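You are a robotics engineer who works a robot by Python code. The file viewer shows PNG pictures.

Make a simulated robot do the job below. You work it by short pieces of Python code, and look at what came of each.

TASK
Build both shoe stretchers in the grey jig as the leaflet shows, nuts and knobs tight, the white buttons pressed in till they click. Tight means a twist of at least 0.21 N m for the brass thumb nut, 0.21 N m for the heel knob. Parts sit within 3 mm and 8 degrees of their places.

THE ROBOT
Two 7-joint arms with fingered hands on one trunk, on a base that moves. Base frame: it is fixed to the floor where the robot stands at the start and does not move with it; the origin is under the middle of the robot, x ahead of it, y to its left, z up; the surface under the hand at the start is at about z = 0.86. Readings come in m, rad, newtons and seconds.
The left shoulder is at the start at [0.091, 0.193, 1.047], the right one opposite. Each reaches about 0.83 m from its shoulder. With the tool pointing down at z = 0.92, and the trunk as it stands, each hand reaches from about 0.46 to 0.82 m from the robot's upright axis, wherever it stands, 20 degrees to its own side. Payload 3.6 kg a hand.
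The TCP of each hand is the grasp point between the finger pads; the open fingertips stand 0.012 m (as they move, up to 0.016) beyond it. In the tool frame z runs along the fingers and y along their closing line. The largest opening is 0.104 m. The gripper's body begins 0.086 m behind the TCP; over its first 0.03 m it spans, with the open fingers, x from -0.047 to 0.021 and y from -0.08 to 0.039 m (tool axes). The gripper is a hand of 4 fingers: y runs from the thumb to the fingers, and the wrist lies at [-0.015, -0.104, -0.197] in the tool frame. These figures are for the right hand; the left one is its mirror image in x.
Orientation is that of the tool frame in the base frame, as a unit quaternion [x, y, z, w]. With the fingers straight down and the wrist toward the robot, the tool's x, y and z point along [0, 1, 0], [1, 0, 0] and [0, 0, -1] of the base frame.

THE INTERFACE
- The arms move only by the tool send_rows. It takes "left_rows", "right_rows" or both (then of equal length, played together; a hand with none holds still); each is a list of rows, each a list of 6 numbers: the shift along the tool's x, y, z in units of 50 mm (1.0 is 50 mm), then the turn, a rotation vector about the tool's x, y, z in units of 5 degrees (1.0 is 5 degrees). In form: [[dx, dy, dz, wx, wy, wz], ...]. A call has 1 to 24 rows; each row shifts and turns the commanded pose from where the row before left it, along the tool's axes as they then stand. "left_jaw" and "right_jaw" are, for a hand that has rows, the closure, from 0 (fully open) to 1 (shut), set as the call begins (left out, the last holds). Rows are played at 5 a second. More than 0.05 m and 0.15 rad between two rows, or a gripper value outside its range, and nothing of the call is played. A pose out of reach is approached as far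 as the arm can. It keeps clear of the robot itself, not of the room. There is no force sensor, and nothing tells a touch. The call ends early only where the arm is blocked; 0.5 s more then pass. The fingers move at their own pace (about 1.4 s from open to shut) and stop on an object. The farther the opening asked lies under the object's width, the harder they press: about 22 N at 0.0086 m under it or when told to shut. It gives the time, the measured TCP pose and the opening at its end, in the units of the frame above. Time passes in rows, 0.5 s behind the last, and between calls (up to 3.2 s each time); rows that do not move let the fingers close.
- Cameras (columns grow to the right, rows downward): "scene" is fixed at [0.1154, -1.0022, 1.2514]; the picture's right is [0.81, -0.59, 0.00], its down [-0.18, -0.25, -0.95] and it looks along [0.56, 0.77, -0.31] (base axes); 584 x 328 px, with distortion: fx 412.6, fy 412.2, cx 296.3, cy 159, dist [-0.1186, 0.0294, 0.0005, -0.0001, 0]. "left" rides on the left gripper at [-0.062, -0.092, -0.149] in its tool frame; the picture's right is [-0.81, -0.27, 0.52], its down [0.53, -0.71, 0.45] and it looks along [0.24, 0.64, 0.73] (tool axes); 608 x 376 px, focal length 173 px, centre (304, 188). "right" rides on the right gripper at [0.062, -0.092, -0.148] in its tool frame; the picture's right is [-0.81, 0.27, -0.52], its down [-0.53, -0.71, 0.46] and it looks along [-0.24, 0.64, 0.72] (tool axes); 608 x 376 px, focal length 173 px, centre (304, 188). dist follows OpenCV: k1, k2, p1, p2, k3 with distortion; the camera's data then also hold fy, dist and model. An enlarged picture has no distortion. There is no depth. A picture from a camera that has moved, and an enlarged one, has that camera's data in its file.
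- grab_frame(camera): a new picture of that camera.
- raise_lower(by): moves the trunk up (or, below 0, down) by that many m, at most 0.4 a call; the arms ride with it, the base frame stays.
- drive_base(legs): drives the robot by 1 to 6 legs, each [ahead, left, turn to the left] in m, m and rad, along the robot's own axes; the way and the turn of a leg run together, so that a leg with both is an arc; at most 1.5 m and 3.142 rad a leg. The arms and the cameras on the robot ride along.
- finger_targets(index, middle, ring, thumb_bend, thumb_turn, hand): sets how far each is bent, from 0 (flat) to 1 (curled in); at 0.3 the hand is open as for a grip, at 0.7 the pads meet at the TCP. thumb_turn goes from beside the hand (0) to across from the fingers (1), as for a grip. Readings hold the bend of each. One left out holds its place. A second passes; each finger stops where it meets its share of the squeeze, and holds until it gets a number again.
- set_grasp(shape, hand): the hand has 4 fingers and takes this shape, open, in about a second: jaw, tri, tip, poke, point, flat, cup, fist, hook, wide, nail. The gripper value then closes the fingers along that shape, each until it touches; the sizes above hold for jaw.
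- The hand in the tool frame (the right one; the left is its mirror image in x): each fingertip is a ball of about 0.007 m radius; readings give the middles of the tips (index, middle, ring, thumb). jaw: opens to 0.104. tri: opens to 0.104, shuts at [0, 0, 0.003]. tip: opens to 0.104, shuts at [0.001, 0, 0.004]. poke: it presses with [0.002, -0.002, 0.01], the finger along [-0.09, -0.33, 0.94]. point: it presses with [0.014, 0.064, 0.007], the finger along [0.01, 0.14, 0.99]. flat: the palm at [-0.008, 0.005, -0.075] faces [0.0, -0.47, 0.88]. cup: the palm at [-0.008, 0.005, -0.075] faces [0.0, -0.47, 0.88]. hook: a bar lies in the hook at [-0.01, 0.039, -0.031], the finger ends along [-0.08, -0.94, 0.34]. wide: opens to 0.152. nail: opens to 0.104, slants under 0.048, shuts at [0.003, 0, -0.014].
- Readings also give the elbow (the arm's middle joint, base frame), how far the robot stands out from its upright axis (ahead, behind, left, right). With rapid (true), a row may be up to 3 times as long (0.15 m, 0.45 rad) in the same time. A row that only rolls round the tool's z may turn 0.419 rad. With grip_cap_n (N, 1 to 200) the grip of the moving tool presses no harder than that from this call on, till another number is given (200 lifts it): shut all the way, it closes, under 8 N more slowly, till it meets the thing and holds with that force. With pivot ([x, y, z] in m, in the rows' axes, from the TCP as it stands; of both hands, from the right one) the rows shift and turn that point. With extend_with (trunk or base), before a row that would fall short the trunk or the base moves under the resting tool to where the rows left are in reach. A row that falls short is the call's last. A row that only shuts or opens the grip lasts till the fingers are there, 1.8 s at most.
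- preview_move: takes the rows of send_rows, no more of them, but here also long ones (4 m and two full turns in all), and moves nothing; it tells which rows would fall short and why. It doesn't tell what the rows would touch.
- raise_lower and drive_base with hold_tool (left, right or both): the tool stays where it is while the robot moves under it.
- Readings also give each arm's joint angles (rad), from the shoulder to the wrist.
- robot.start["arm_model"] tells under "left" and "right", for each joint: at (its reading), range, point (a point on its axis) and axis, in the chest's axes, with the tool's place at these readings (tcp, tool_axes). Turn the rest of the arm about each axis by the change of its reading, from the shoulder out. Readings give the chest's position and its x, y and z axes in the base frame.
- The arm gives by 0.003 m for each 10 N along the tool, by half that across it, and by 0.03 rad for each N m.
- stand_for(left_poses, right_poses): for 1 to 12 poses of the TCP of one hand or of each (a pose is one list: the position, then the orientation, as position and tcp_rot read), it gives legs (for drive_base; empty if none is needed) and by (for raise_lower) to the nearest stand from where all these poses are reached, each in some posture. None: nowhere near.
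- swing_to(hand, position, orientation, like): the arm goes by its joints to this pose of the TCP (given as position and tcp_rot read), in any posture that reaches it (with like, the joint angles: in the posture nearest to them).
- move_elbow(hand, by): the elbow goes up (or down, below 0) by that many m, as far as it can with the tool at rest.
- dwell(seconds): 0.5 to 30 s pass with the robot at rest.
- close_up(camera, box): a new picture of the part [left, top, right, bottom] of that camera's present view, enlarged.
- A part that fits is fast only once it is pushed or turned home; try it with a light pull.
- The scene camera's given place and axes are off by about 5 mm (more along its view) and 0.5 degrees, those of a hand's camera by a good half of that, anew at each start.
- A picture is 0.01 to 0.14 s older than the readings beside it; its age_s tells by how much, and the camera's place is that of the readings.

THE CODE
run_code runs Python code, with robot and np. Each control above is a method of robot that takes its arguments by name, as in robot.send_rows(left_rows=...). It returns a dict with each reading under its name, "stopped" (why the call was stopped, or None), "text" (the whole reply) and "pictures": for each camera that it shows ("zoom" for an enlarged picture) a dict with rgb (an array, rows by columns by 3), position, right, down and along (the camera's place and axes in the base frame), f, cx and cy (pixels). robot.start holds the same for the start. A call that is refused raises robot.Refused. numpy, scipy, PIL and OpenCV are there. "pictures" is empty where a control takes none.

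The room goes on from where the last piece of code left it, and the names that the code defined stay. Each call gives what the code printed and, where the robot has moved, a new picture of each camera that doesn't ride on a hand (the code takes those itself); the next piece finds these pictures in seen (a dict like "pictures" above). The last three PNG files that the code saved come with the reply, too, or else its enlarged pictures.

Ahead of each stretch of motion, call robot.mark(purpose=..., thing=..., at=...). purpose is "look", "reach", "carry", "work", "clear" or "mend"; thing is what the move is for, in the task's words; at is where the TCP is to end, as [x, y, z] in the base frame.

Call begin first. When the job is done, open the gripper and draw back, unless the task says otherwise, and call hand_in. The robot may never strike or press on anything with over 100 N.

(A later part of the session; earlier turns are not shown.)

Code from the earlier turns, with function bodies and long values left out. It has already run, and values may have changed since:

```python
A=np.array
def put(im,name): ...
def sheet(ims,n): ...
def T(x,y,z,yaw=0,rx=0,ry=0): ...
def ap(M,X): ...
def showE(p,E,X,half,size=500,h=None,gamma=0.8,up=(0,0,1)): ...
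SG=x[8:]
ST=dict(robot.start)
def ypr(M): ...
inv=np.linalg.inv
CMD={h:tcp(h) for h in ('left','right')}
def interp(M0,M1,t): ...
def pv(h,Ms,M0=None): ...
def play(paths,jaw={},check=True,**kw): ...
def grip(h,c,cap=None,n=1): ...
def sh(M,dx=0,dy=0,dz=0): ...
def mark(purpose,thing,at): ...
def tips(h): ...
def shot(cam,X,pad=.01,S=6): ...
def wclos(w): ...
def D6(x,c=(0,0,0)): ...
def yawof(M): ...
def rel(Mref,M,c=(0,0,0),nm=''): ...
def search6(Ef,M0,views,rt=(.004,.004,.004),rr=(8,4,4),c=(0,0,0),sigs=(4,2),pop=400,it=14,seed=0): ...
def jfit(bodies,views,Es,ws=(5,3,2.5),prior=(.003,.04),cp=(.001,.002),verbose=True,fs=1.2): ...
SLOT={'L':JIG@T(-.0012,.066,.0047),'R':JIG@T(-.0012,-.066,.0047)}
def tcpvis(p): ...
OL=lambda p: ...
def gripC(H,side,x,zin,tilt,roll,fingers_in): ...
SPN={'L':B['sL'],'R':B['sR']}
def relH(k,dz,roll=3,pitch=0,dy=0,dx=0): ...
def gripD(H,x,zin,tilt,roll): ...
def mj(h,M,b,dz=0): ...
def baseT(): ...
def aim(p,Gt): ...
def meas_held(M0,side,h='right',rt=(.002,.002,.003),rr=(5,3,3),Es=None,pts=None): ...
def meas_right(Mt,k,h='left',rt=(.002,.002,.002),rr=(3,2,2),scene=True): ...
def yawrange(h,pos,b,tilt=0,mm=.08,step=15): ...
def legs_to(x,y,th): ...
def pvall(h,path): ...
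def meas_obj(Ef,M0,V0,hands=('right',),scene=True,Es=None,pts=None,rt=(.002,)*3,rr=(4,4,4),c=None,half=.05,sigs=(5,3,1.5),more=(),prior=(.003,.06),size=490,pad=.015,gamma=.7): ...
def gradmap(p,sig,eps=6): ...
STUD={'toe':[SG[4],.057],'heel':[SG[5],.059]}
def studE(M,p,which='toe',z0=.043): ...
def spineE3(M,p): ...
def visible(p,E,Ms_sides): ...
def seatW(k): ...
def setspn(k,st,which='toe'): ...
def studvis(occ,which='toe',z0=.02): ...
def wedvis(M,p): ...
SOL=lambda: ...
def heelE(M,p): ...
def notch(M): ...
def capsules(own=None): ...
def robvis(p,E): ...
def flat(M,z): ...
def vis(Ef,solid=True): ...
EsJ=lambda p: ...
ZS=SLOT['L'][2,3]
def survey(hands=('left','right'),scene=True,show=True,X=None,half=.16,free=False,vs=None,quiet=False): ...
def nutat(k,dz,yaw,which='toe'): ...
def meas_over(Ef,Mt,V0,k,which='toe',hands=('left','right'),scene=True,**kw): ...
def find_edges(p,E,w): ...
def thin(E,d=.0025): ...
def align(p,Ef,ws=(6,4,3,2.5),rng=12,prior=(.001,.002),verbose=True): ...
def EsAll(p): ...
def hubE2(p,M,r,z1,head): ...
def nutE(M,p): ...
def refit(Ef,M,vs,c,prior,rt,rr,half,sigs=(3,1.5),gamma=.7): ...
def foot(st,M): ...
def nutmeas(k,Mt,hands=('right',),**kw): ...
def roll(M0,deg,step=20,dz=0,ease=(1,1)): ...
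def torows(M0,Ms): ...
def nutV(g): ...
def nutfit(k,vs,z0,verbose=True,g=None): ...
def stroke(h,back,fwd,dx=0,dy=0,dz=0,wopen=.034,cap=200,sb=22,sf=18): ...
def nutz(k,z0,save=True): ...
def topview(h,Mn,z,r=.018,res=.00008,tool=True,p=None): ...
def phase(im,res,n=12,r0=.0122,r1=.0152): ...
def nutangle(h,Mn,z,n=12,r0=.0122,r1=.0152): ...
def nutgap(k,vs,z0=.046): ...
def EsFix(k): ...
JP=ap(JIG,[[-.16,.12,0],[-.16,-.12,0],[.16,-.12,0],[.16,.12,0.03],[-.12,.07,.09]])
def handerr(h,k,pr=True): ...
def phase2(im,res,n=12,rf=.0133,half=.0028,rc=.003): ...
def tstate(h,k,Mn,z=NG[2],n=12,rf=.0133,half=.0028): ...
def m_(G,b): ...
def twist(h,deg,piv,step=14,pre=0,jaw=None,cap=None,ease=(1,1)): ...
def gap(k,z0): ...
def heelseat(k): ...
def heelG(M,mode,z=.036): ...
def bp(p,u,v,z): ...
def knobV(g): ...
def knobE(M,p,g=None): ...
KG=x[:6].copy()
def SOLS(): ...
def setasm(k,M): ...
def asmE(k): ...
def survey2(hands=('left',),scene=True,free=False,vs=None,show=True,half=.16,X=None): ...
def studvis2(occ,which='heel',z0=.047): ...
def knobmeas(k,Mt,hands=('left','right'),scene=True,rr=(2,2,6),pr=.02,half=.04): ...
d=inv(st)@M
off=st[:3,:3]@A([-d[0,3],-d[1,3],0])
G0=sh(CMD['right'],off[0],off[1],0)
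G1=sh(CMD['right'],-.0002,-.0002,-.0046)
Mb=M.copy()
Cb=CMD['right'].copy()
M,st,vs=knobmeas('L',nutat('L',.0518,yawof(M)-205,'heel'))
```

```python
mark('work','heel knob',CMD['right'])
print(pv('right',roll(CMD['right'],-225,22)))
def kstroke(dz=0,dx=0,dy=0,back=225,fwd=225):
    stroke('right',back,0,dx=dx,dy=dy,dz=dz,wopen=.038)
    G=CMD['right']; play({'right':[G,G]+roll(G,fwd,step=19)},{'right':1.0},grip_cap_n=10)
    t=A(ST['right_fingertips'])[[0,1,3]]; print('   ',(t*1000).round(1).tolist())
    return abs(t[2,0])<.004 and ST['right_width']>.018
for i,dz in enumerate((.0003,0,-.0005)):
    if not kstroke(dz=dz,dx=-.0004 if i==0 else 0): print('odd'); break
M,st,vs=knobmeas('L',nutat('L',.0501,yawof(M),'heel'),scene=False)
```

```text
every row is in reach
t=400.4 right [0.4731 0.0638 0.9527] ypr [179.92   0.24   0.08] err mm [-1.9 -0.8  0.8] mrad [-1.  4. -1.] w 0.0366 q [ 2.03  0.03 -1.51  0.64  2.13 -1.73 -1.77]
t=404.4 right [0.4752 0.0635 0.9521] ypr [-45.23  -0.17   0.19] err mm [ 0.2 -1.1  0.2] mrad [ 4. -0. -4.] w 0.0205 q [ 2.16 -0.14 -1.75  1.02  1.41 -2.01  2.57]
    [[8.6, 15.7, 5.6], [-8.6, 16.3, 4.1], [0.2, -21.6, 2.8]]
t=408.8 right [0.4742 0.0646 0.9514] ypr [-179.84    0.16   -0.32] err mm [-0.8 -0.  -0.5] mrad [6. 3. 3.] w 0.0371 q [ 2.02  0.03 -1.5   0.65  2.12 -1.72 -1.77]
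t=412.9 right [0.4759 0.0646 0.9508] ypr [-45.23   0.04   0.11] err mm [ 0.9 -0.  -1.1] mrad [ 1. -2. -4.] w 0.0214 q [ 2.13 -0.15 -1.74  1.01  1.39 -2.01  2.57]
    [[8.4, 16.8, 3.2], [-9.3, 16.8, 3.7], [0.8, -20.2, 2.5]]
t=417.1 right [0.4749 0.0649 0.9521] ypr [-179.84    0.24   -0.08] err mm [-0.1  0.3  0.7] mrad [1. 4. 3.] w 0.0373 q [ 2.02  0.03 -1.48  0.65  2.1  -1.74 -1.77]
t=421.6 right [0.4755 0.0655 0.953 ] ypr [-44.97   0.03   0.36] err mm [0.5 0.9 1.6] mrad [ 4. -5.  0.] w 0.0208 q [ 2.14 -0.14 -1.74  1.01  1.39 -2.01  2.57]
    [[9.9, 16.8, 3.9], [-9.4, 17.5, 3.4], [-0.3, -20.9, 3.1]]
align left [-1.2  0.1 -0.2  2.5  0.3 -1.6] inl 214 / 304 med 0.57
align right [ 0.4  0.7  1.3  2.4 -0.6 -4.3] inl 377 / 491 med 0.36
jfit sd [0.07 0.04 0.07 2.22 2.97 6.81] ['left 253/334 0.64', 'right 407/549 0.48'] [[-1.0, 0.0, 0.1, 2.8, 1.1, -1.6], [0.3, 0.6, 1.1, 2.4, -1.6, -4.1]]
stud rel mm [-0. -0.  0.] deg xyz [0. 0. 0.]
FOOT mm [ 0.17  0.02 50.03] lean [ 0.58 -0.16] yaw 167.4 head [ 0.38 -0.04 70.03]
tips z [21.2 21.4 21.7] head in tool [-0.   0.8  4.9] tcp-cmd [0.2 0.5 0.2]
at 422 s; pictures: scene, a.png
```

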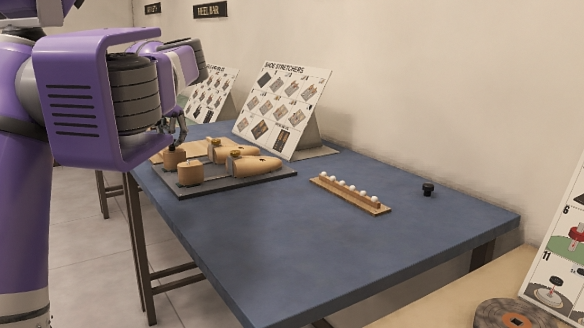

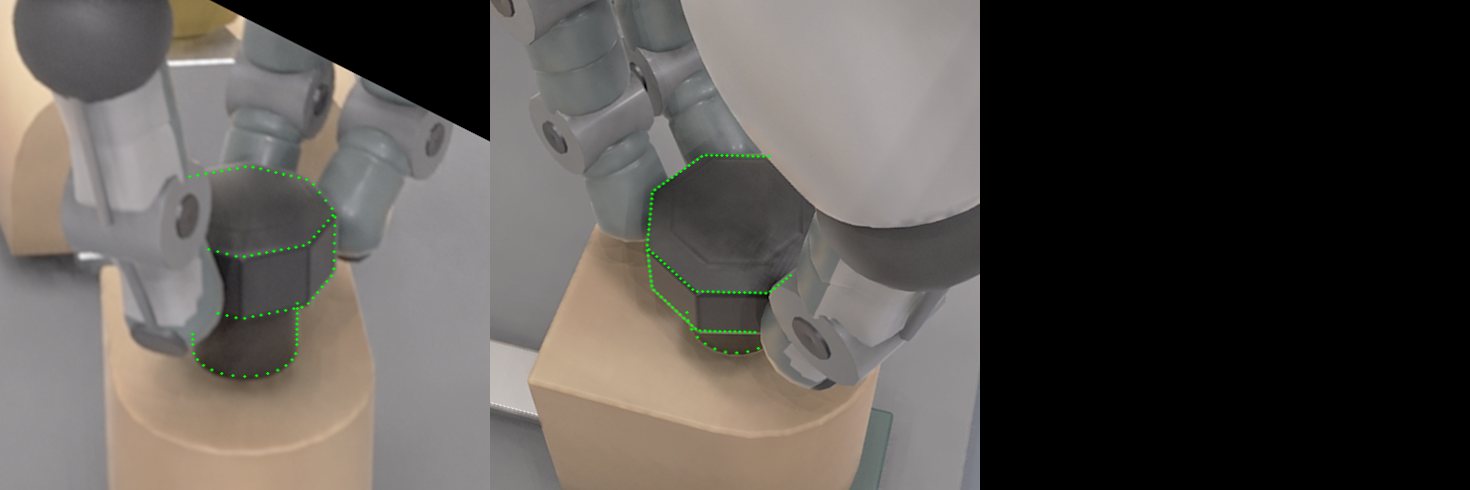

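```python
for i,dz in enumerate((-.001,-.0006,-.0006)):
    if not kstroke(dz=dz): print('odd'); break
M,st,vs=knobmeas('L',nutat('L',.0482,yawof(M),'heel'),scene=False)
p=shot('scene',ap(M,knobV(KG)),.03); put(showE(p,None,M[:3,3],.03,600,gamma=.6),'b.png')
```

```text
t=425.7 right [0.4732 0.0661 0.9517] ypr [179.84   0.32  -0.32] err mm [-1.8  1.5  1.3] mrad [ 6.  6. -3.] w 0.0374 q [ 2.02  0.03 -1.5   0.65  2.12 -1.72 -1.77]
t=429.8 right [0.4754 0.0658 0.9513] ypr [-44.97  -0.     0.  ] err mm [0.4 1.2 0.9] mrad [0. 0. 0.] w 0.0199 q [ 2.14 -0.14 -1.74  1.01  1.39 -2.01  2.57]
    [[9.1, 15.7, 4.8], [-8.3, 17.0, 3.9], [-0.3, -20.5, 2.6]]
t=434.0 right [0.4737 0.0644 0.9498] ypr [179.84   0.41  -0.08] err mm [-1.3 -0.2  0. ] mrad [ 1.  7. -3.] w 0.0375 q [ 2.02  0.03 -1.51  0.64  2.13 -1.72 -1.78]
t=438.4 right [0.4736 0.0647 0.9498] ypr [-45.44   0.26   0.02] err mm [-1.4  0.1  0. ] mrad [-3. -3. -8.] w 0.0226 q [ 2.15 -0.15 -1.75  1.    1.4  -2.01  2.57]
    [[9.3, 18.0, 3.9], [-9.3, 19.6, 4.3], [-1.1, -19.2, 3.1]]
t=442.8 right [0.4733 0.0643 0.9497] ypr [-179.84    0.41   -0.08] err mm [-1.7 -0.3  0.5] mrad [1. 7. 3.] w 0.0361 q [ 2.03  0.04 -1.52  0.66  2.14 -1.72 -1.78]
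t=446.8 right [0.4753 0.0653 0.9498] ypr [-44.82   0.28   0.38] err mm [0.3 0.7 0.6] mrad [ 1. -8.  3.] w 0.0216 q [ 2.12 -0.14 -1.72  1.01  1.35 -2.02  2.57]
    [[9.9, 16.0, 3.8], [-9.4, 18.4, 3.5], [-3.8, -20.4, 3.1]]
align left [-2.   2.8  1.4  0.4  1.9 -4.8] inl 197 / 291 med 0.37
align right [ 2.1  1.5  1.3  1.2 -0.9 -6. ] inl 348 / 496 med 0.32
jfit sd [0.06 0.04 0.07 2.25 3.15 7.02] ['left 199/326 0.70', 'right 423/567 0.46'] [[-2.1, 2.8, 0.5, -0.9, 0.7, -4.1], [2.1, 1.4, 1.4, 1.6, -0.7, -6.0]]
stud rel mm [-0. -0.  0.] deg xyz [0. 0. 0.]
FOOT mm [ 0.64 -0.35 48.05] lean [0.12 0.17] yaw 159.1 head [ 0.68 -0.29 68.05]
tips z [20.8 20.9 21.3] head in tool [-1.1  1.6  4.5] tcp-cmd [0.7 1.6 0. ]
at 447 s; pictures: scene, a.png, b.png
```

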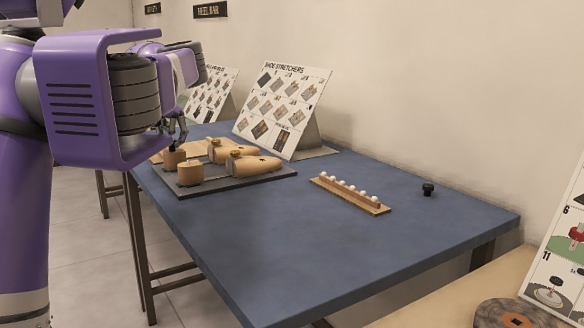

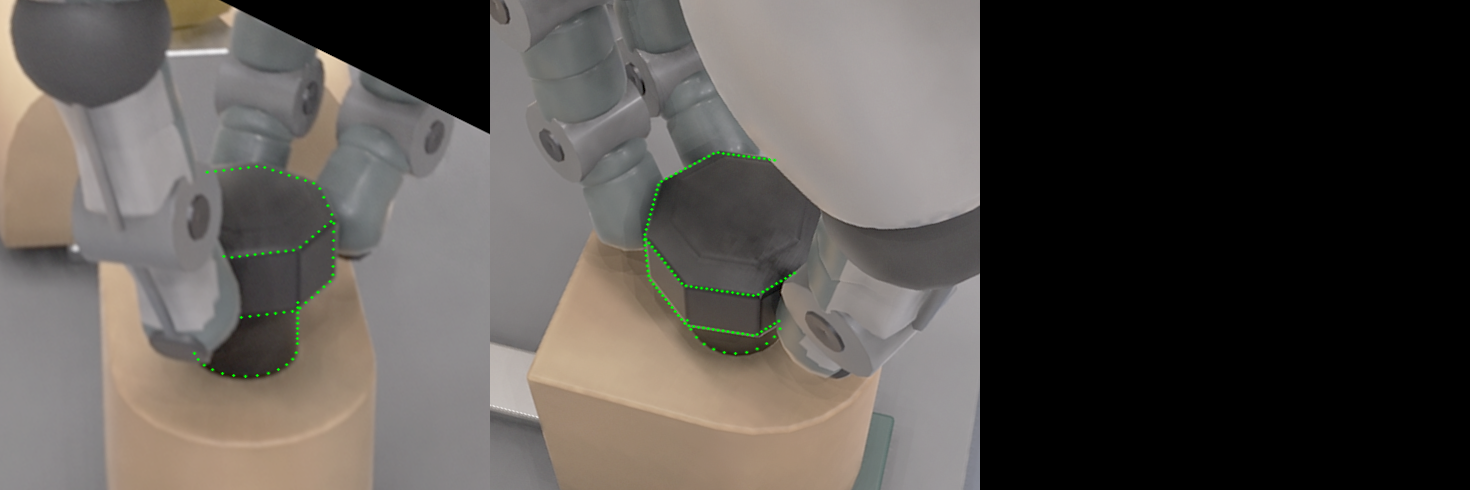

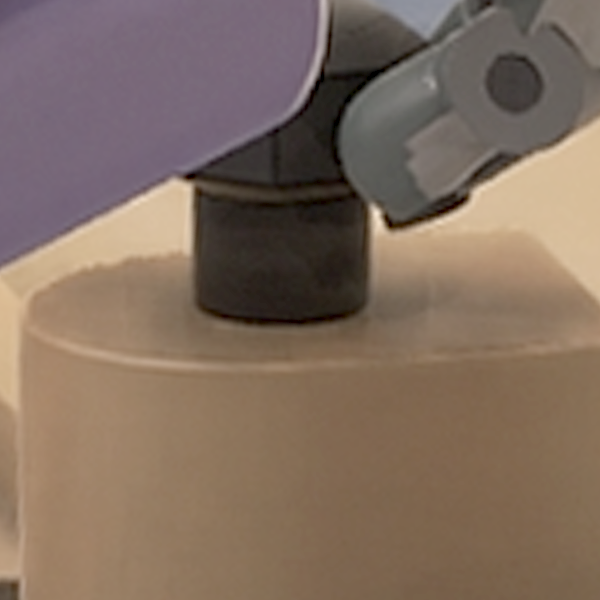

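```python
def kstate(k,z0): return tstate('right',k,nutat(k,z0,0,'heel'),z=KG[2],n=8,rf=.0134,half=.004)
mark('work','heel knob',CMD['right'])
im,w0,e0=kstate('L',.048); ims=[im]
stroke('right',225,0,dz=-.0006,dx=.0003,wopen=.038)
im,w0,e0=kstate('L',.048); ims.append(im); a0=(w0-ypr(CMD['right'])[0])%45
vs=survey2(hands=('left','right'))
M,st,vs=knobmeas('L',nutat('L',.048,w0+22.5,'heel'),pr=.001)
put(sheet(ims,4),'b.png')
```

```text
yaw -45.0 in hand 1.1 (s 4.0) world 1.1 centre [ 0.2 -0.3] err [-0.2  0.7 -0.2  2.7 -5.4  0.6] tips [[9.9, 16.0, 3.8], [-9.4, 18.4, 3.5], [-3.8, -20.4, 3.1]]
t=451.0 right [0.4751 0.0648 0.95  ] ypr [180.     0.16   0.  ] err mm [-0.2  0.2  1.4] mrad [ 0.  3. -0.] w 0.0373 q [ 2.02  0.03 -1.5   0.64  2.13 -1.72 -1.78]
  yaw 180.0 in hand 1.7 (s 6.1) world 1.7 centre [-0.3 -1.6] err [-0.2  0.6  0.6  4.6  6.4 -1.8] tips [[8.8, 26.0, 4.0], [-8.4, 25.5, 4.8], [0.1, -26.3, 2.7]]
align left [-2.2  1.8  0.4  0.1  1.3 -2.4] inl 526 / 658 med 0.38
align right [ 2.7 -0.1  1.4  1.5  2.9 -7.6] inl 442 / 609 med 0.51
jfit sd [0.03 0.04 0.02 0.42 0.2  0.31] ['scene 491/667 0.48', 'left 487/643 0.50', 'right 481/593 0.34'] [[-2.0, 1.0, -0.7, -1.7, 0.9, -0.2], [1.5, -0.1, 0.8, 2.1, 1.2, -1.2]]
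stretcher L rel mm [-0.85 -0.54 -0.07] deg xyz [-0.02  0.01 -0.22]
stretcher R rel mm [ 0.05 -0.68  0.02] deg xyz [ 0.01  0.05 -0.26]
align left [-2.2  1.1 -1.3 -2.  -0.1 -0.2] inl 211 / 288 med 0.4
align right [ 1.5 -0.1  0.8  1.9  1.2 -1.1] inl 443 / 527 med 0.28
jfit sd [0.04 0.04 0.05 0.92 0.94 6.53] ['scene 44/73 0.62', 'left 202/277 0.58', 'right 519/646 0.36'] [[-1.9, 0.6, -0.7, -0.4, 0.9, -0.1], [1.5, -0.0, 0.7, 1.6, 1.3, -1.1]]
stud rel mm [0. 0. 0.] deg xyz [0. 0. 0.]
FOOT mm [-0.01 -0.31 48.64] lean [-0.41  0.82] yaw 24.9 head [-0.16 -0.02 68.64]
tips z [19.9 19.4 20.8] head in tool [1.2 0.8 3.8] tcp-cmd [-0.6  0.5  0.5]
at 451 s; pictures: scene, c.png, a.png, b.png
```

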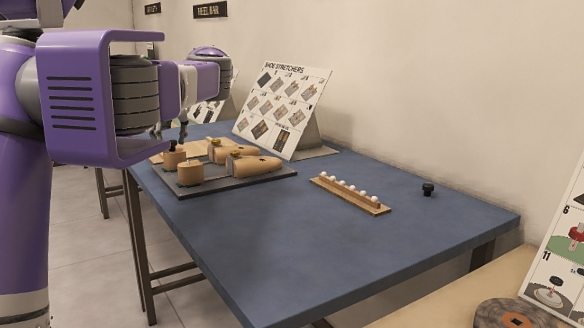

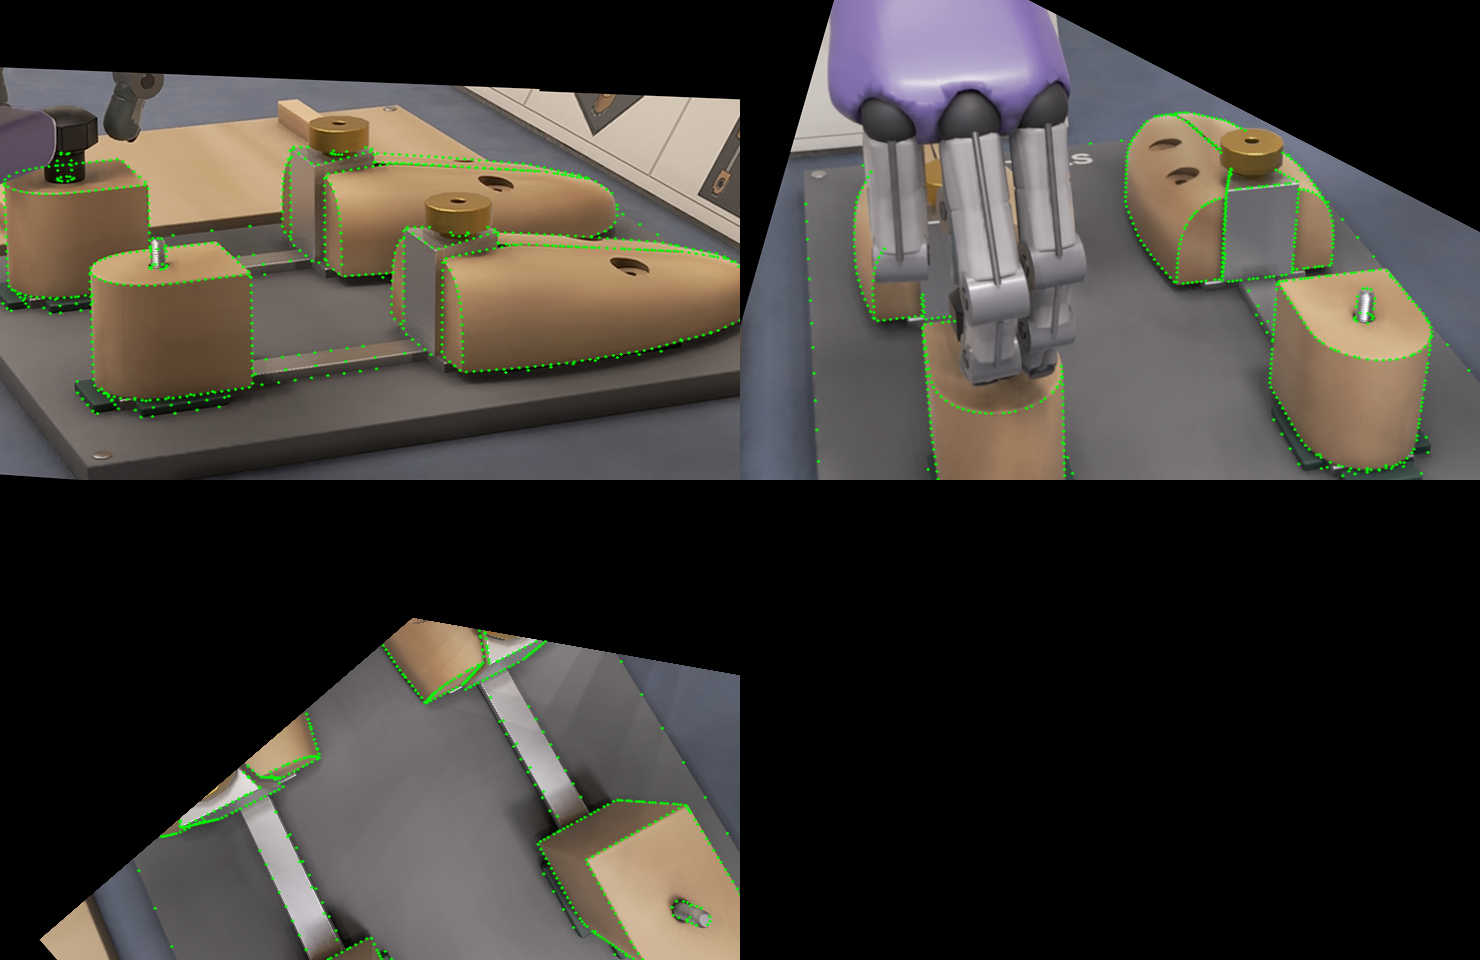

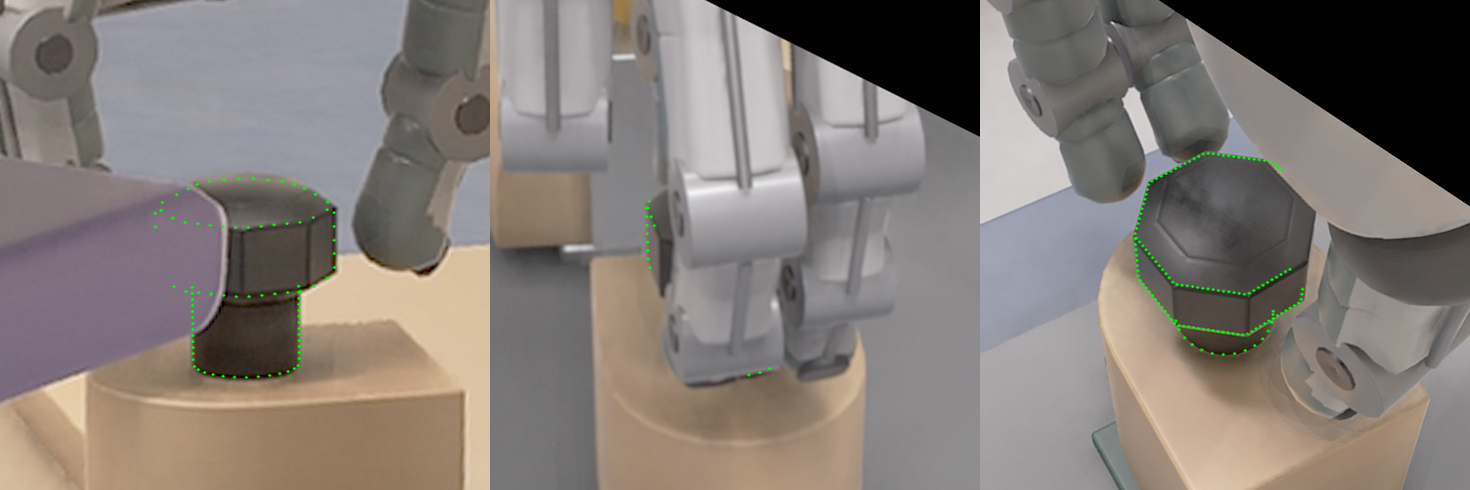

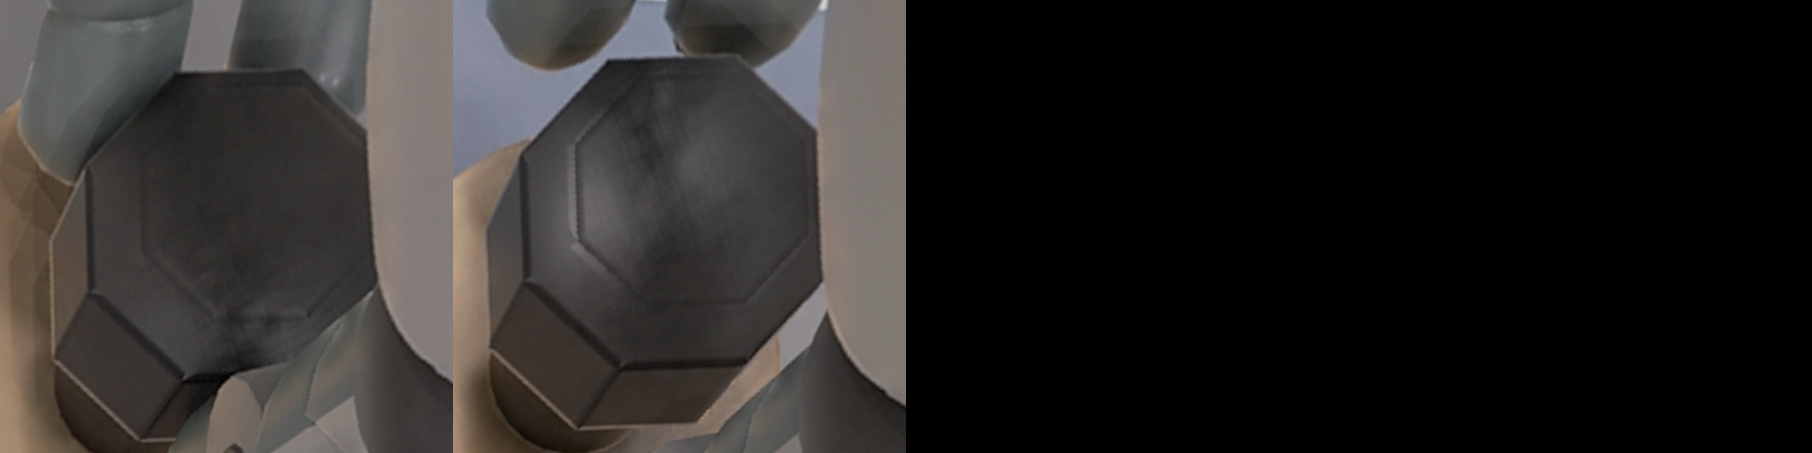

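```python
mark('work','heel knob',CMD['right'])
G=sh(CMD['right'],0,-.0004,0); play({'right':[G,G]+roll(G,30,step=12)},{'right':1.0},grip_cap_n=10)
im,w1,e1=kstate('L',.0485); ims=[im]; a=(w1-ypr(CMD['right'])[0])%45
if abs((a-a0+22.5)%45-22.5)<10:
    for d in (125,65):
        a0=a; play({'right':roll(CMD['right'],d,step=19)}); im,w1,e1=kstate('L',.0482); ims.append(im); a=(w1-ypr(CMD['right'])[0])%45
        if abs((a-a0+22.5)%45-22.5)>6: break
put(sheet(ims,4),'b.png')
```

```text
t=453.1 right [0.4743 0.0657 0.9481] ypr [150.26   0.12   0.2 ] err mm [-1.   1.5 -0.5] mrad [-2.  3.  4.] w 0.0221 q [ 2.02  0.3  -1.52  1.11  2.1  -1.31 -1.18]
  yaw 150.0 in hand 32.3 (s 4.3) world 2.3 centre [ 1.1 -1. ] err [-1.5  1.  -0.4 -4.8  6.8  9.6] tips [[10.4, 16.7, 4.5], [-9.8, 17.5, 3.8], [-6.2, -20.3, 1.6]]
at 453 s; pictures: scene, b.png
```

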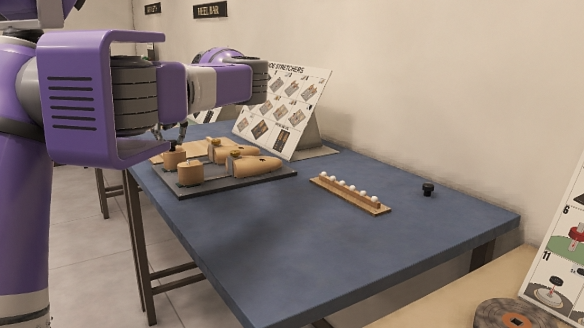

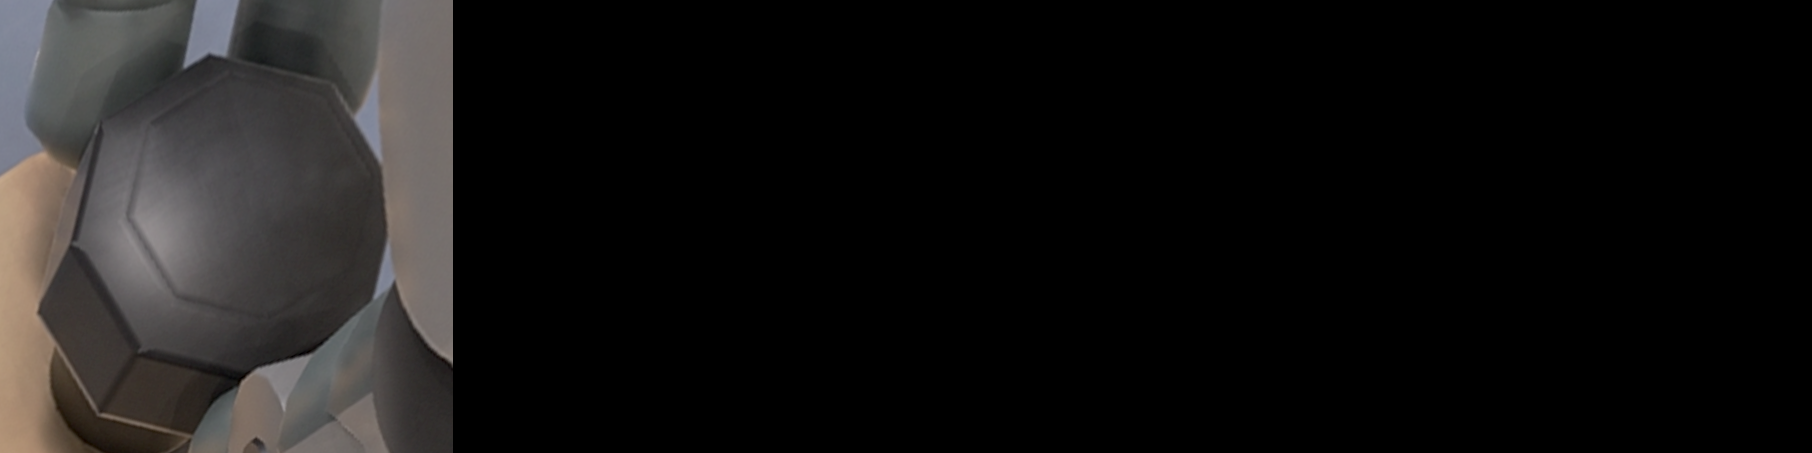

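```python
mark('work','heel knob',CMD['right'])
play({'right':[CMD['right']]*5},{'right':1.0},False,grip_cap_n=200)
im,w1,e1=kstate('L',.0482); ims.append(im)
put(sheet(ims,4),'b.png')
```

```text
t=454.2 right [0.4745 0.0664 0.9492] ypr [150.41   0.12   0.2 ] err mm [-0.8  2.2  0.6] mrad [-2.  3.  7.] w 0.019 q [ 2.02  0.3  -1.52  1.11  2.1  -1.31 -1.19]
  yaw 150.0 in hand 31.9 (s 3.7) world 1.9 centre [ 1.1 -1.2] err [-0.9  1.4 -0.3 -3.5  8.6 13.7] tips [[10.4, 16.7, 4.5], [-9.4, 17.4, 4.3], [-3.5, -19.0, 2.7]]
at 454 s; pictures: scene, b.png
```

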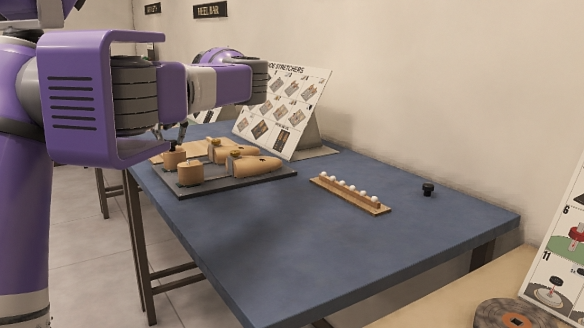

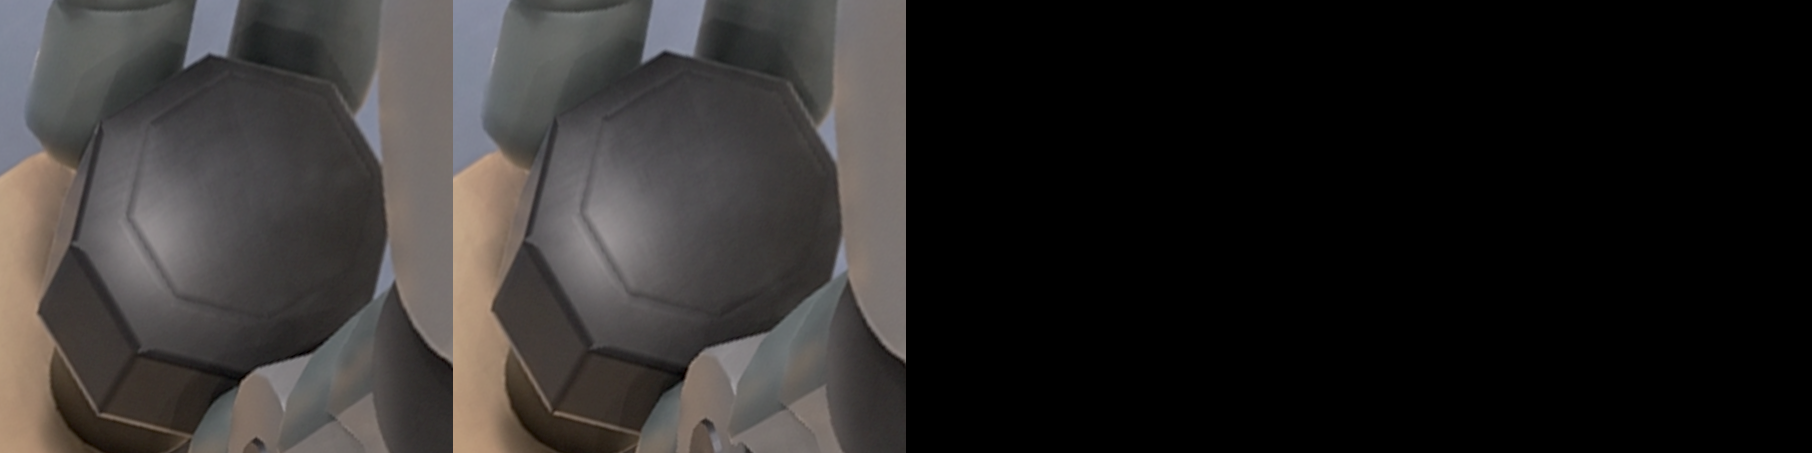

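```python
mark('clear','heel knob',CMD['right'])
grip('right',wclos(.044))
im,w2,e2=kstate('L',.0482); ims.append(im)
put(sheet(ims,4),'b.png')
p=shot('scene',ap(M,knobV(KG)),.04); put(showE(p,None,M[:3,3]-[0,0,.01],.05,800,gamma=.6),'a.png')
```

```text
t=455.7 right [0.4736 0.0652 0.949 ] ypr [149.84   0.21   0.14] err mm [-1.7  1.   0.4] mrad [-0.  4. -3.] w 0.0421 q [ 2.02  0.3  -1.52  1.12  2.1  -1.3  -1.18]
  yaw 150.0 in hand 30.2 (s 5.2) world 0.2 centre [ 0.6 -1.2] err [-1.4  0.7 -0.4 -4.1  6.3  4.9] tips [[9.4, 28.5, 3.9], [-9.3, 29.4, 4.1], [-0.7, -31.0, 3.7]]
at 456 s; pictures: scene, b.png, a.png
```

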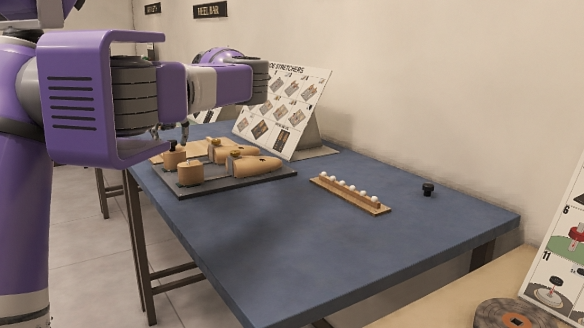

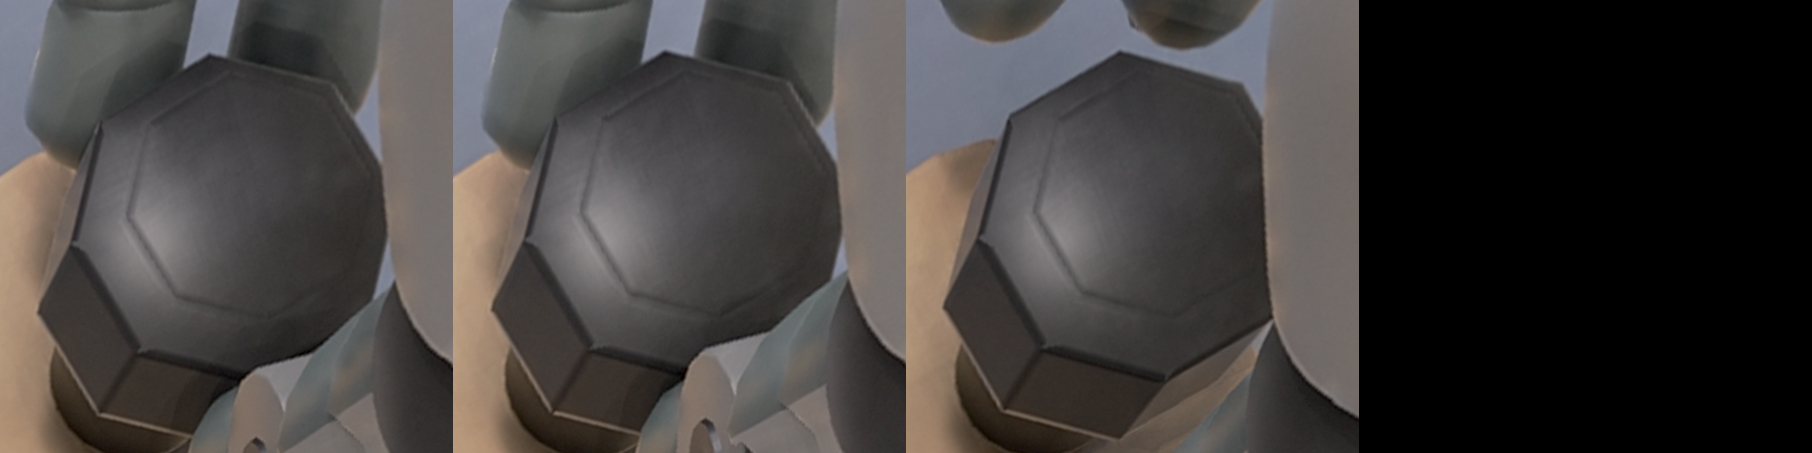

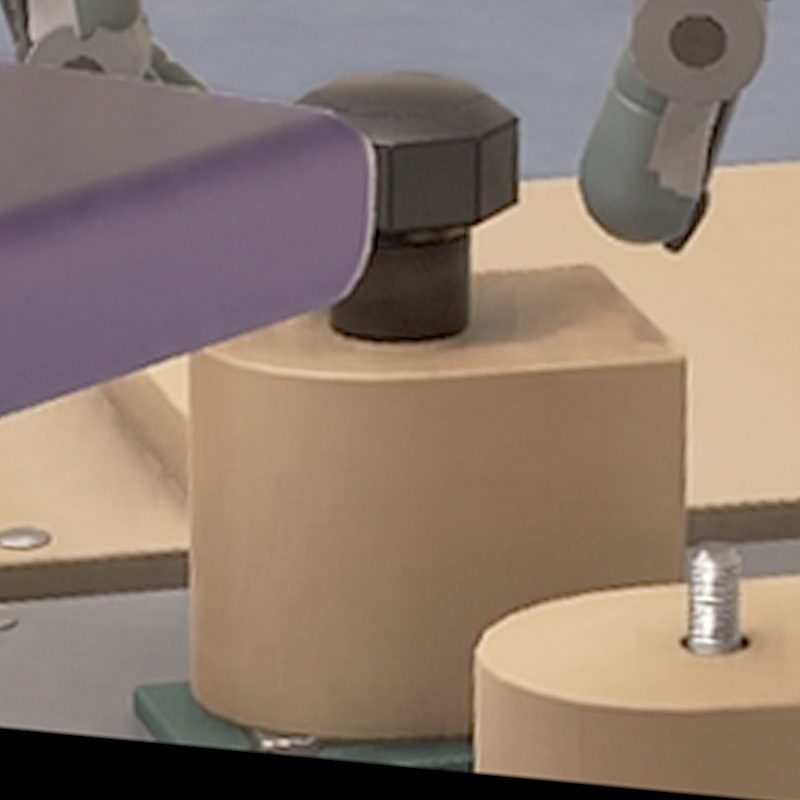

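```python
mark('work','heel knob',CMD['right'])
G=sh(CMD['right'],.0003,-.0003,.0003); play({'right':[G]*5+roll(G,16,step=5,ease=(0,0))},{'right':1.0},grip_cap_n=200)
im,w1,e1=kstate('L',.0482); ims=[im]
for i in range(2):
    if e1[5]>19 or not -.007<ST['right_fingertips'][3][0]<.001: break
    play({'right':roll(CMD['right'],7,step=4,ease=(0,0))}); im,w1,e1=kstate('L',.0482); ims.append(im)
put(sheet(ims,4),'b.png')
```

```text
t=458.8 right [0.4734 0.0635 0.9495] ypr [134.31   0.15   0.06] err mm [-2.2 -0.4  0.6] mrad [1. 3. 5.] w 0.0185 q [ 2.04  0.4  -1.57  1.32  2.02 -1.09 -0.84]
  yaw 134.0 in hand 0.6 (s 2.9) world 44.6 centre [ 1.  -1.7] err [-2.8 -0.1 -0.2 -4.6 -5.8  6.9] tips [[8.4, 15.5, 5.1], [-9.0, 18.1, 4.2], [-6.3, -19.1, 3.6]]
t=459.7 right [0.4738 0.0633 0.9492] ypr [127.2    0.25   0.04] err mm [-1.8 -0.6  0.3] mrad [3. 3. 3.] w 0.0184 q [ 2.06  0.44 -1.6   1.4   1.95 -1.   -0.68]
  yaw 127.0 in hand 1.4 (s 3.2) world 38.4 centre [ 0.8 -0.8] err [-2.  -0.7 -0.3  6.3 -5.8  2.5] tips [[8.4, 15.5, 5.1], [-9.0, 18.1, 4.2], [-5.4, -19.6, 2.7]]
t=460.6 right [0.4751 0.0645 0.9498] ypr [120.63   0.14   0.08] err mm [-0.5  0.6  0.9] mrad [ 1.  2. 11.] w 0.0185 q [ 2.08  0.46 -1.62  1.46  1.88 -0.93 -0.52]
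  yaw 120.0 in hand 0.3 (s 3.5) world 30.3 centre [ 1. -1.] err [-1.1 -0.1 -0.1  2.2 -3.1  8.4] tips [[9.7, 16.1, 4.6], [-9.0, 18.1, 4.2], [-3.5, -18.5, 2.5]]
at 461 s; pictures: scene, b.png
```

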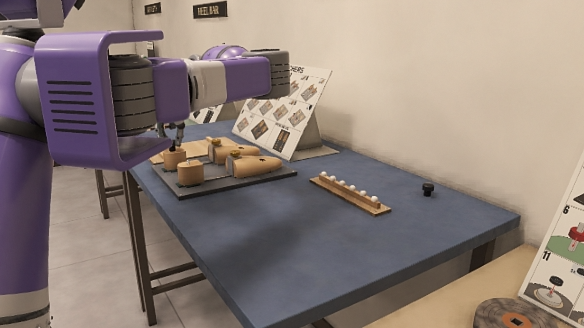

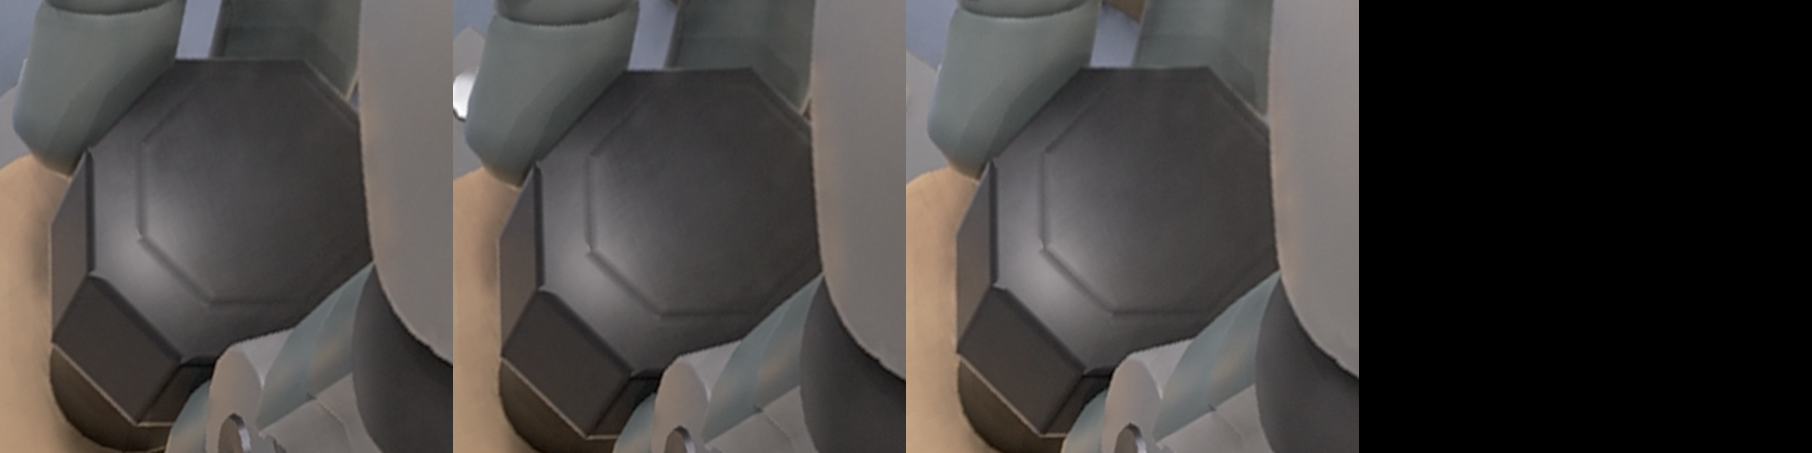

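```python
ims=[ims[-1]]; a0=(w1-ypr(CMD['right'])[0])%45; aa=a0
for i in range(4):
    play({'right':roll(CMD['right'],9,step=5,ease=(0,0))}); im,w1,e1=kstate('L',.0482); ims.append(im); a=(w1-ypr(CMD['right'])[0])%45
    if e1[5]>19 or not -.007<ST['right_fingertips'][3][0]<.002 or (a-aa+22.5)%45-22.5>12: break
put(sheet(ims,5),'b.png')
```

```text
t=461.5 right [0.4747 0.0637 0.9491] ypr [111.56   0.25   0.07] err mm [-0.9 -0.2  0.2] mrad [ 4.  3. 10.] w 0.0191 q [ 2.12  0.49 -1.7   1.55  1.78 -0.83 -0.26]
  yaw 111.0 in hand 3.2 (s 3.6) world 24.2 centre [ 0.6 -1.2] err [-1.9  0.1 -0.7 -4.2 -6.3 10.2] tips [[9.7, 16.1, 4.6], [-9.0, 18.1, 4.2], [-2.3, -18.8, 2.5]]
t=462.2 right [0.4732 0.0649 0.9499] ypr [102.74   0.13   0.1 ] err mm [-2.4  1.   1. ] mrad [ 2.  2. 13.] w 0.0191 q [ 2.16  0.5  -1.76  1.62  1.63 -0.78  0.03]
  yaw 102.0 in hand 6.0 (s 3.6) world 18.0 centre [ 0.8 -1. ] err [-2.6 -0.  -0.9 -1.7 -5.2 14.3] tips [[8.8, 14.2, 2.4], [-9.5, 18.9, 4.5], [-2.3, -18.8, 2.5]]
t=463.2 right [0.475  0.0663 0.9501] ypr [92.98  0.46  0.22] err mm [-0.6  2.4  1.2] mrad [ 8.  4. -0.] w 0.0151 q [ 2.24  0.49 -1.83  1.69  1.48 -0.75  0.36]
  yaw 93.0 in hand 29.9 (s 1.2) world 32.9 centre [ 0.8 -3. ] err [-2.   1.7  0.6  6.4 -2.9  0.5] tips [[5.9, 7.1, 0.8], [-9.4, 4.7, -0.6], [15.1, 6.5, -5.9]]
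at 463 s; pictures: scene
```

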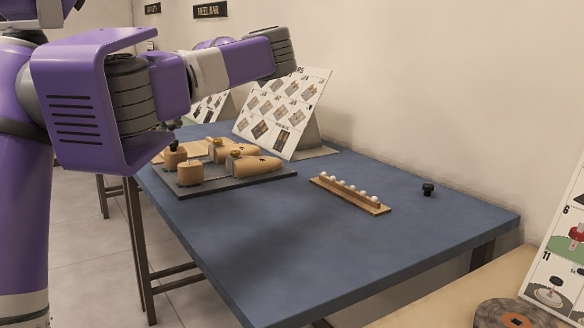

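```python
vs=[shot(c,JP) for c in ('scene','left','right')]
for p in vs[1:]: align(p,EsFix('L'),prior=(.002,.003))
Ef=asmE('L'); M0=SPN['L']@D6([0,-.002,.003,.1,0,0])
Ms=search6(Ef,M0,vs,rt=(.003,.003,.003),rr=(5,1,1),c=(0,0,.02),sigs=(6,3,1.5))
Ms,=jfit([(Ef,Ms,A([0,0,.02]),(.004,.1))],vs,None)
for x in (0,.1,-.11): rel(SLOT['L'],Ms,(x,0,0),'at %g'%x)
put(sheet([showE(p,Ef(Ms,p),ap(SPN['L'],[-.03,0,.04]),.16,740,h=480) for p in vs],2),'a.png')
Kc=ap(Ms,[SG[5],0,.069]); print('knob head',Kc,'in tool',ap(inv(tcpvis(vs[-1])),Kc)*1000); print(tips('right'))
put(sheet([showE(p,None,Kc,.05,490,gamma=.6) for p in vs],3),'c.png')
```

```text
align left [-2.7  1.1 -1.1 -2.  -0.6 -0.1] inl 420 / 479 med 0.46
align right [-3.  -2.9 -1.5 -0.9 -3.9  1.9] inl 97 / 102 med 0.3
jfit sd [0.1  0.27 0.13 0.81 0.29 0.52] ['scene 221/285 0.41', 'left 132/180 0.41', 'right 404/485 0.36'] [[-1.1, 2.4, -0.6, 1.4, 2.0, -0.7], [-1.4, -1.3, -0.9, -0.1, 1.8, 4.0]]
at 0 rel mm [1.22 0.8  2.64] deg xyz [ 8.48 -0.03 -0.06]
at 0.1 rel mm [1.22 0.7  2.69] deg xyz [ 8.48 -0.03 -0.06]
at -0.11 rel mm [1.22 0.92 2.6 ] deg xyz [ 8.48 -0.03 -0.06]
knob head [0.4756 0.0548 0.9475] in tool [ -0.7048 -12.6905   2.1858]
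[[0.4687 0.0731 0.9494]
 [0.4841 0.0715 0.9507]
 [0.5012 0.063  1.0158]
 [0.4596 0.072  0.9561]]
at 463 s; pictures: a.png, c.png
```

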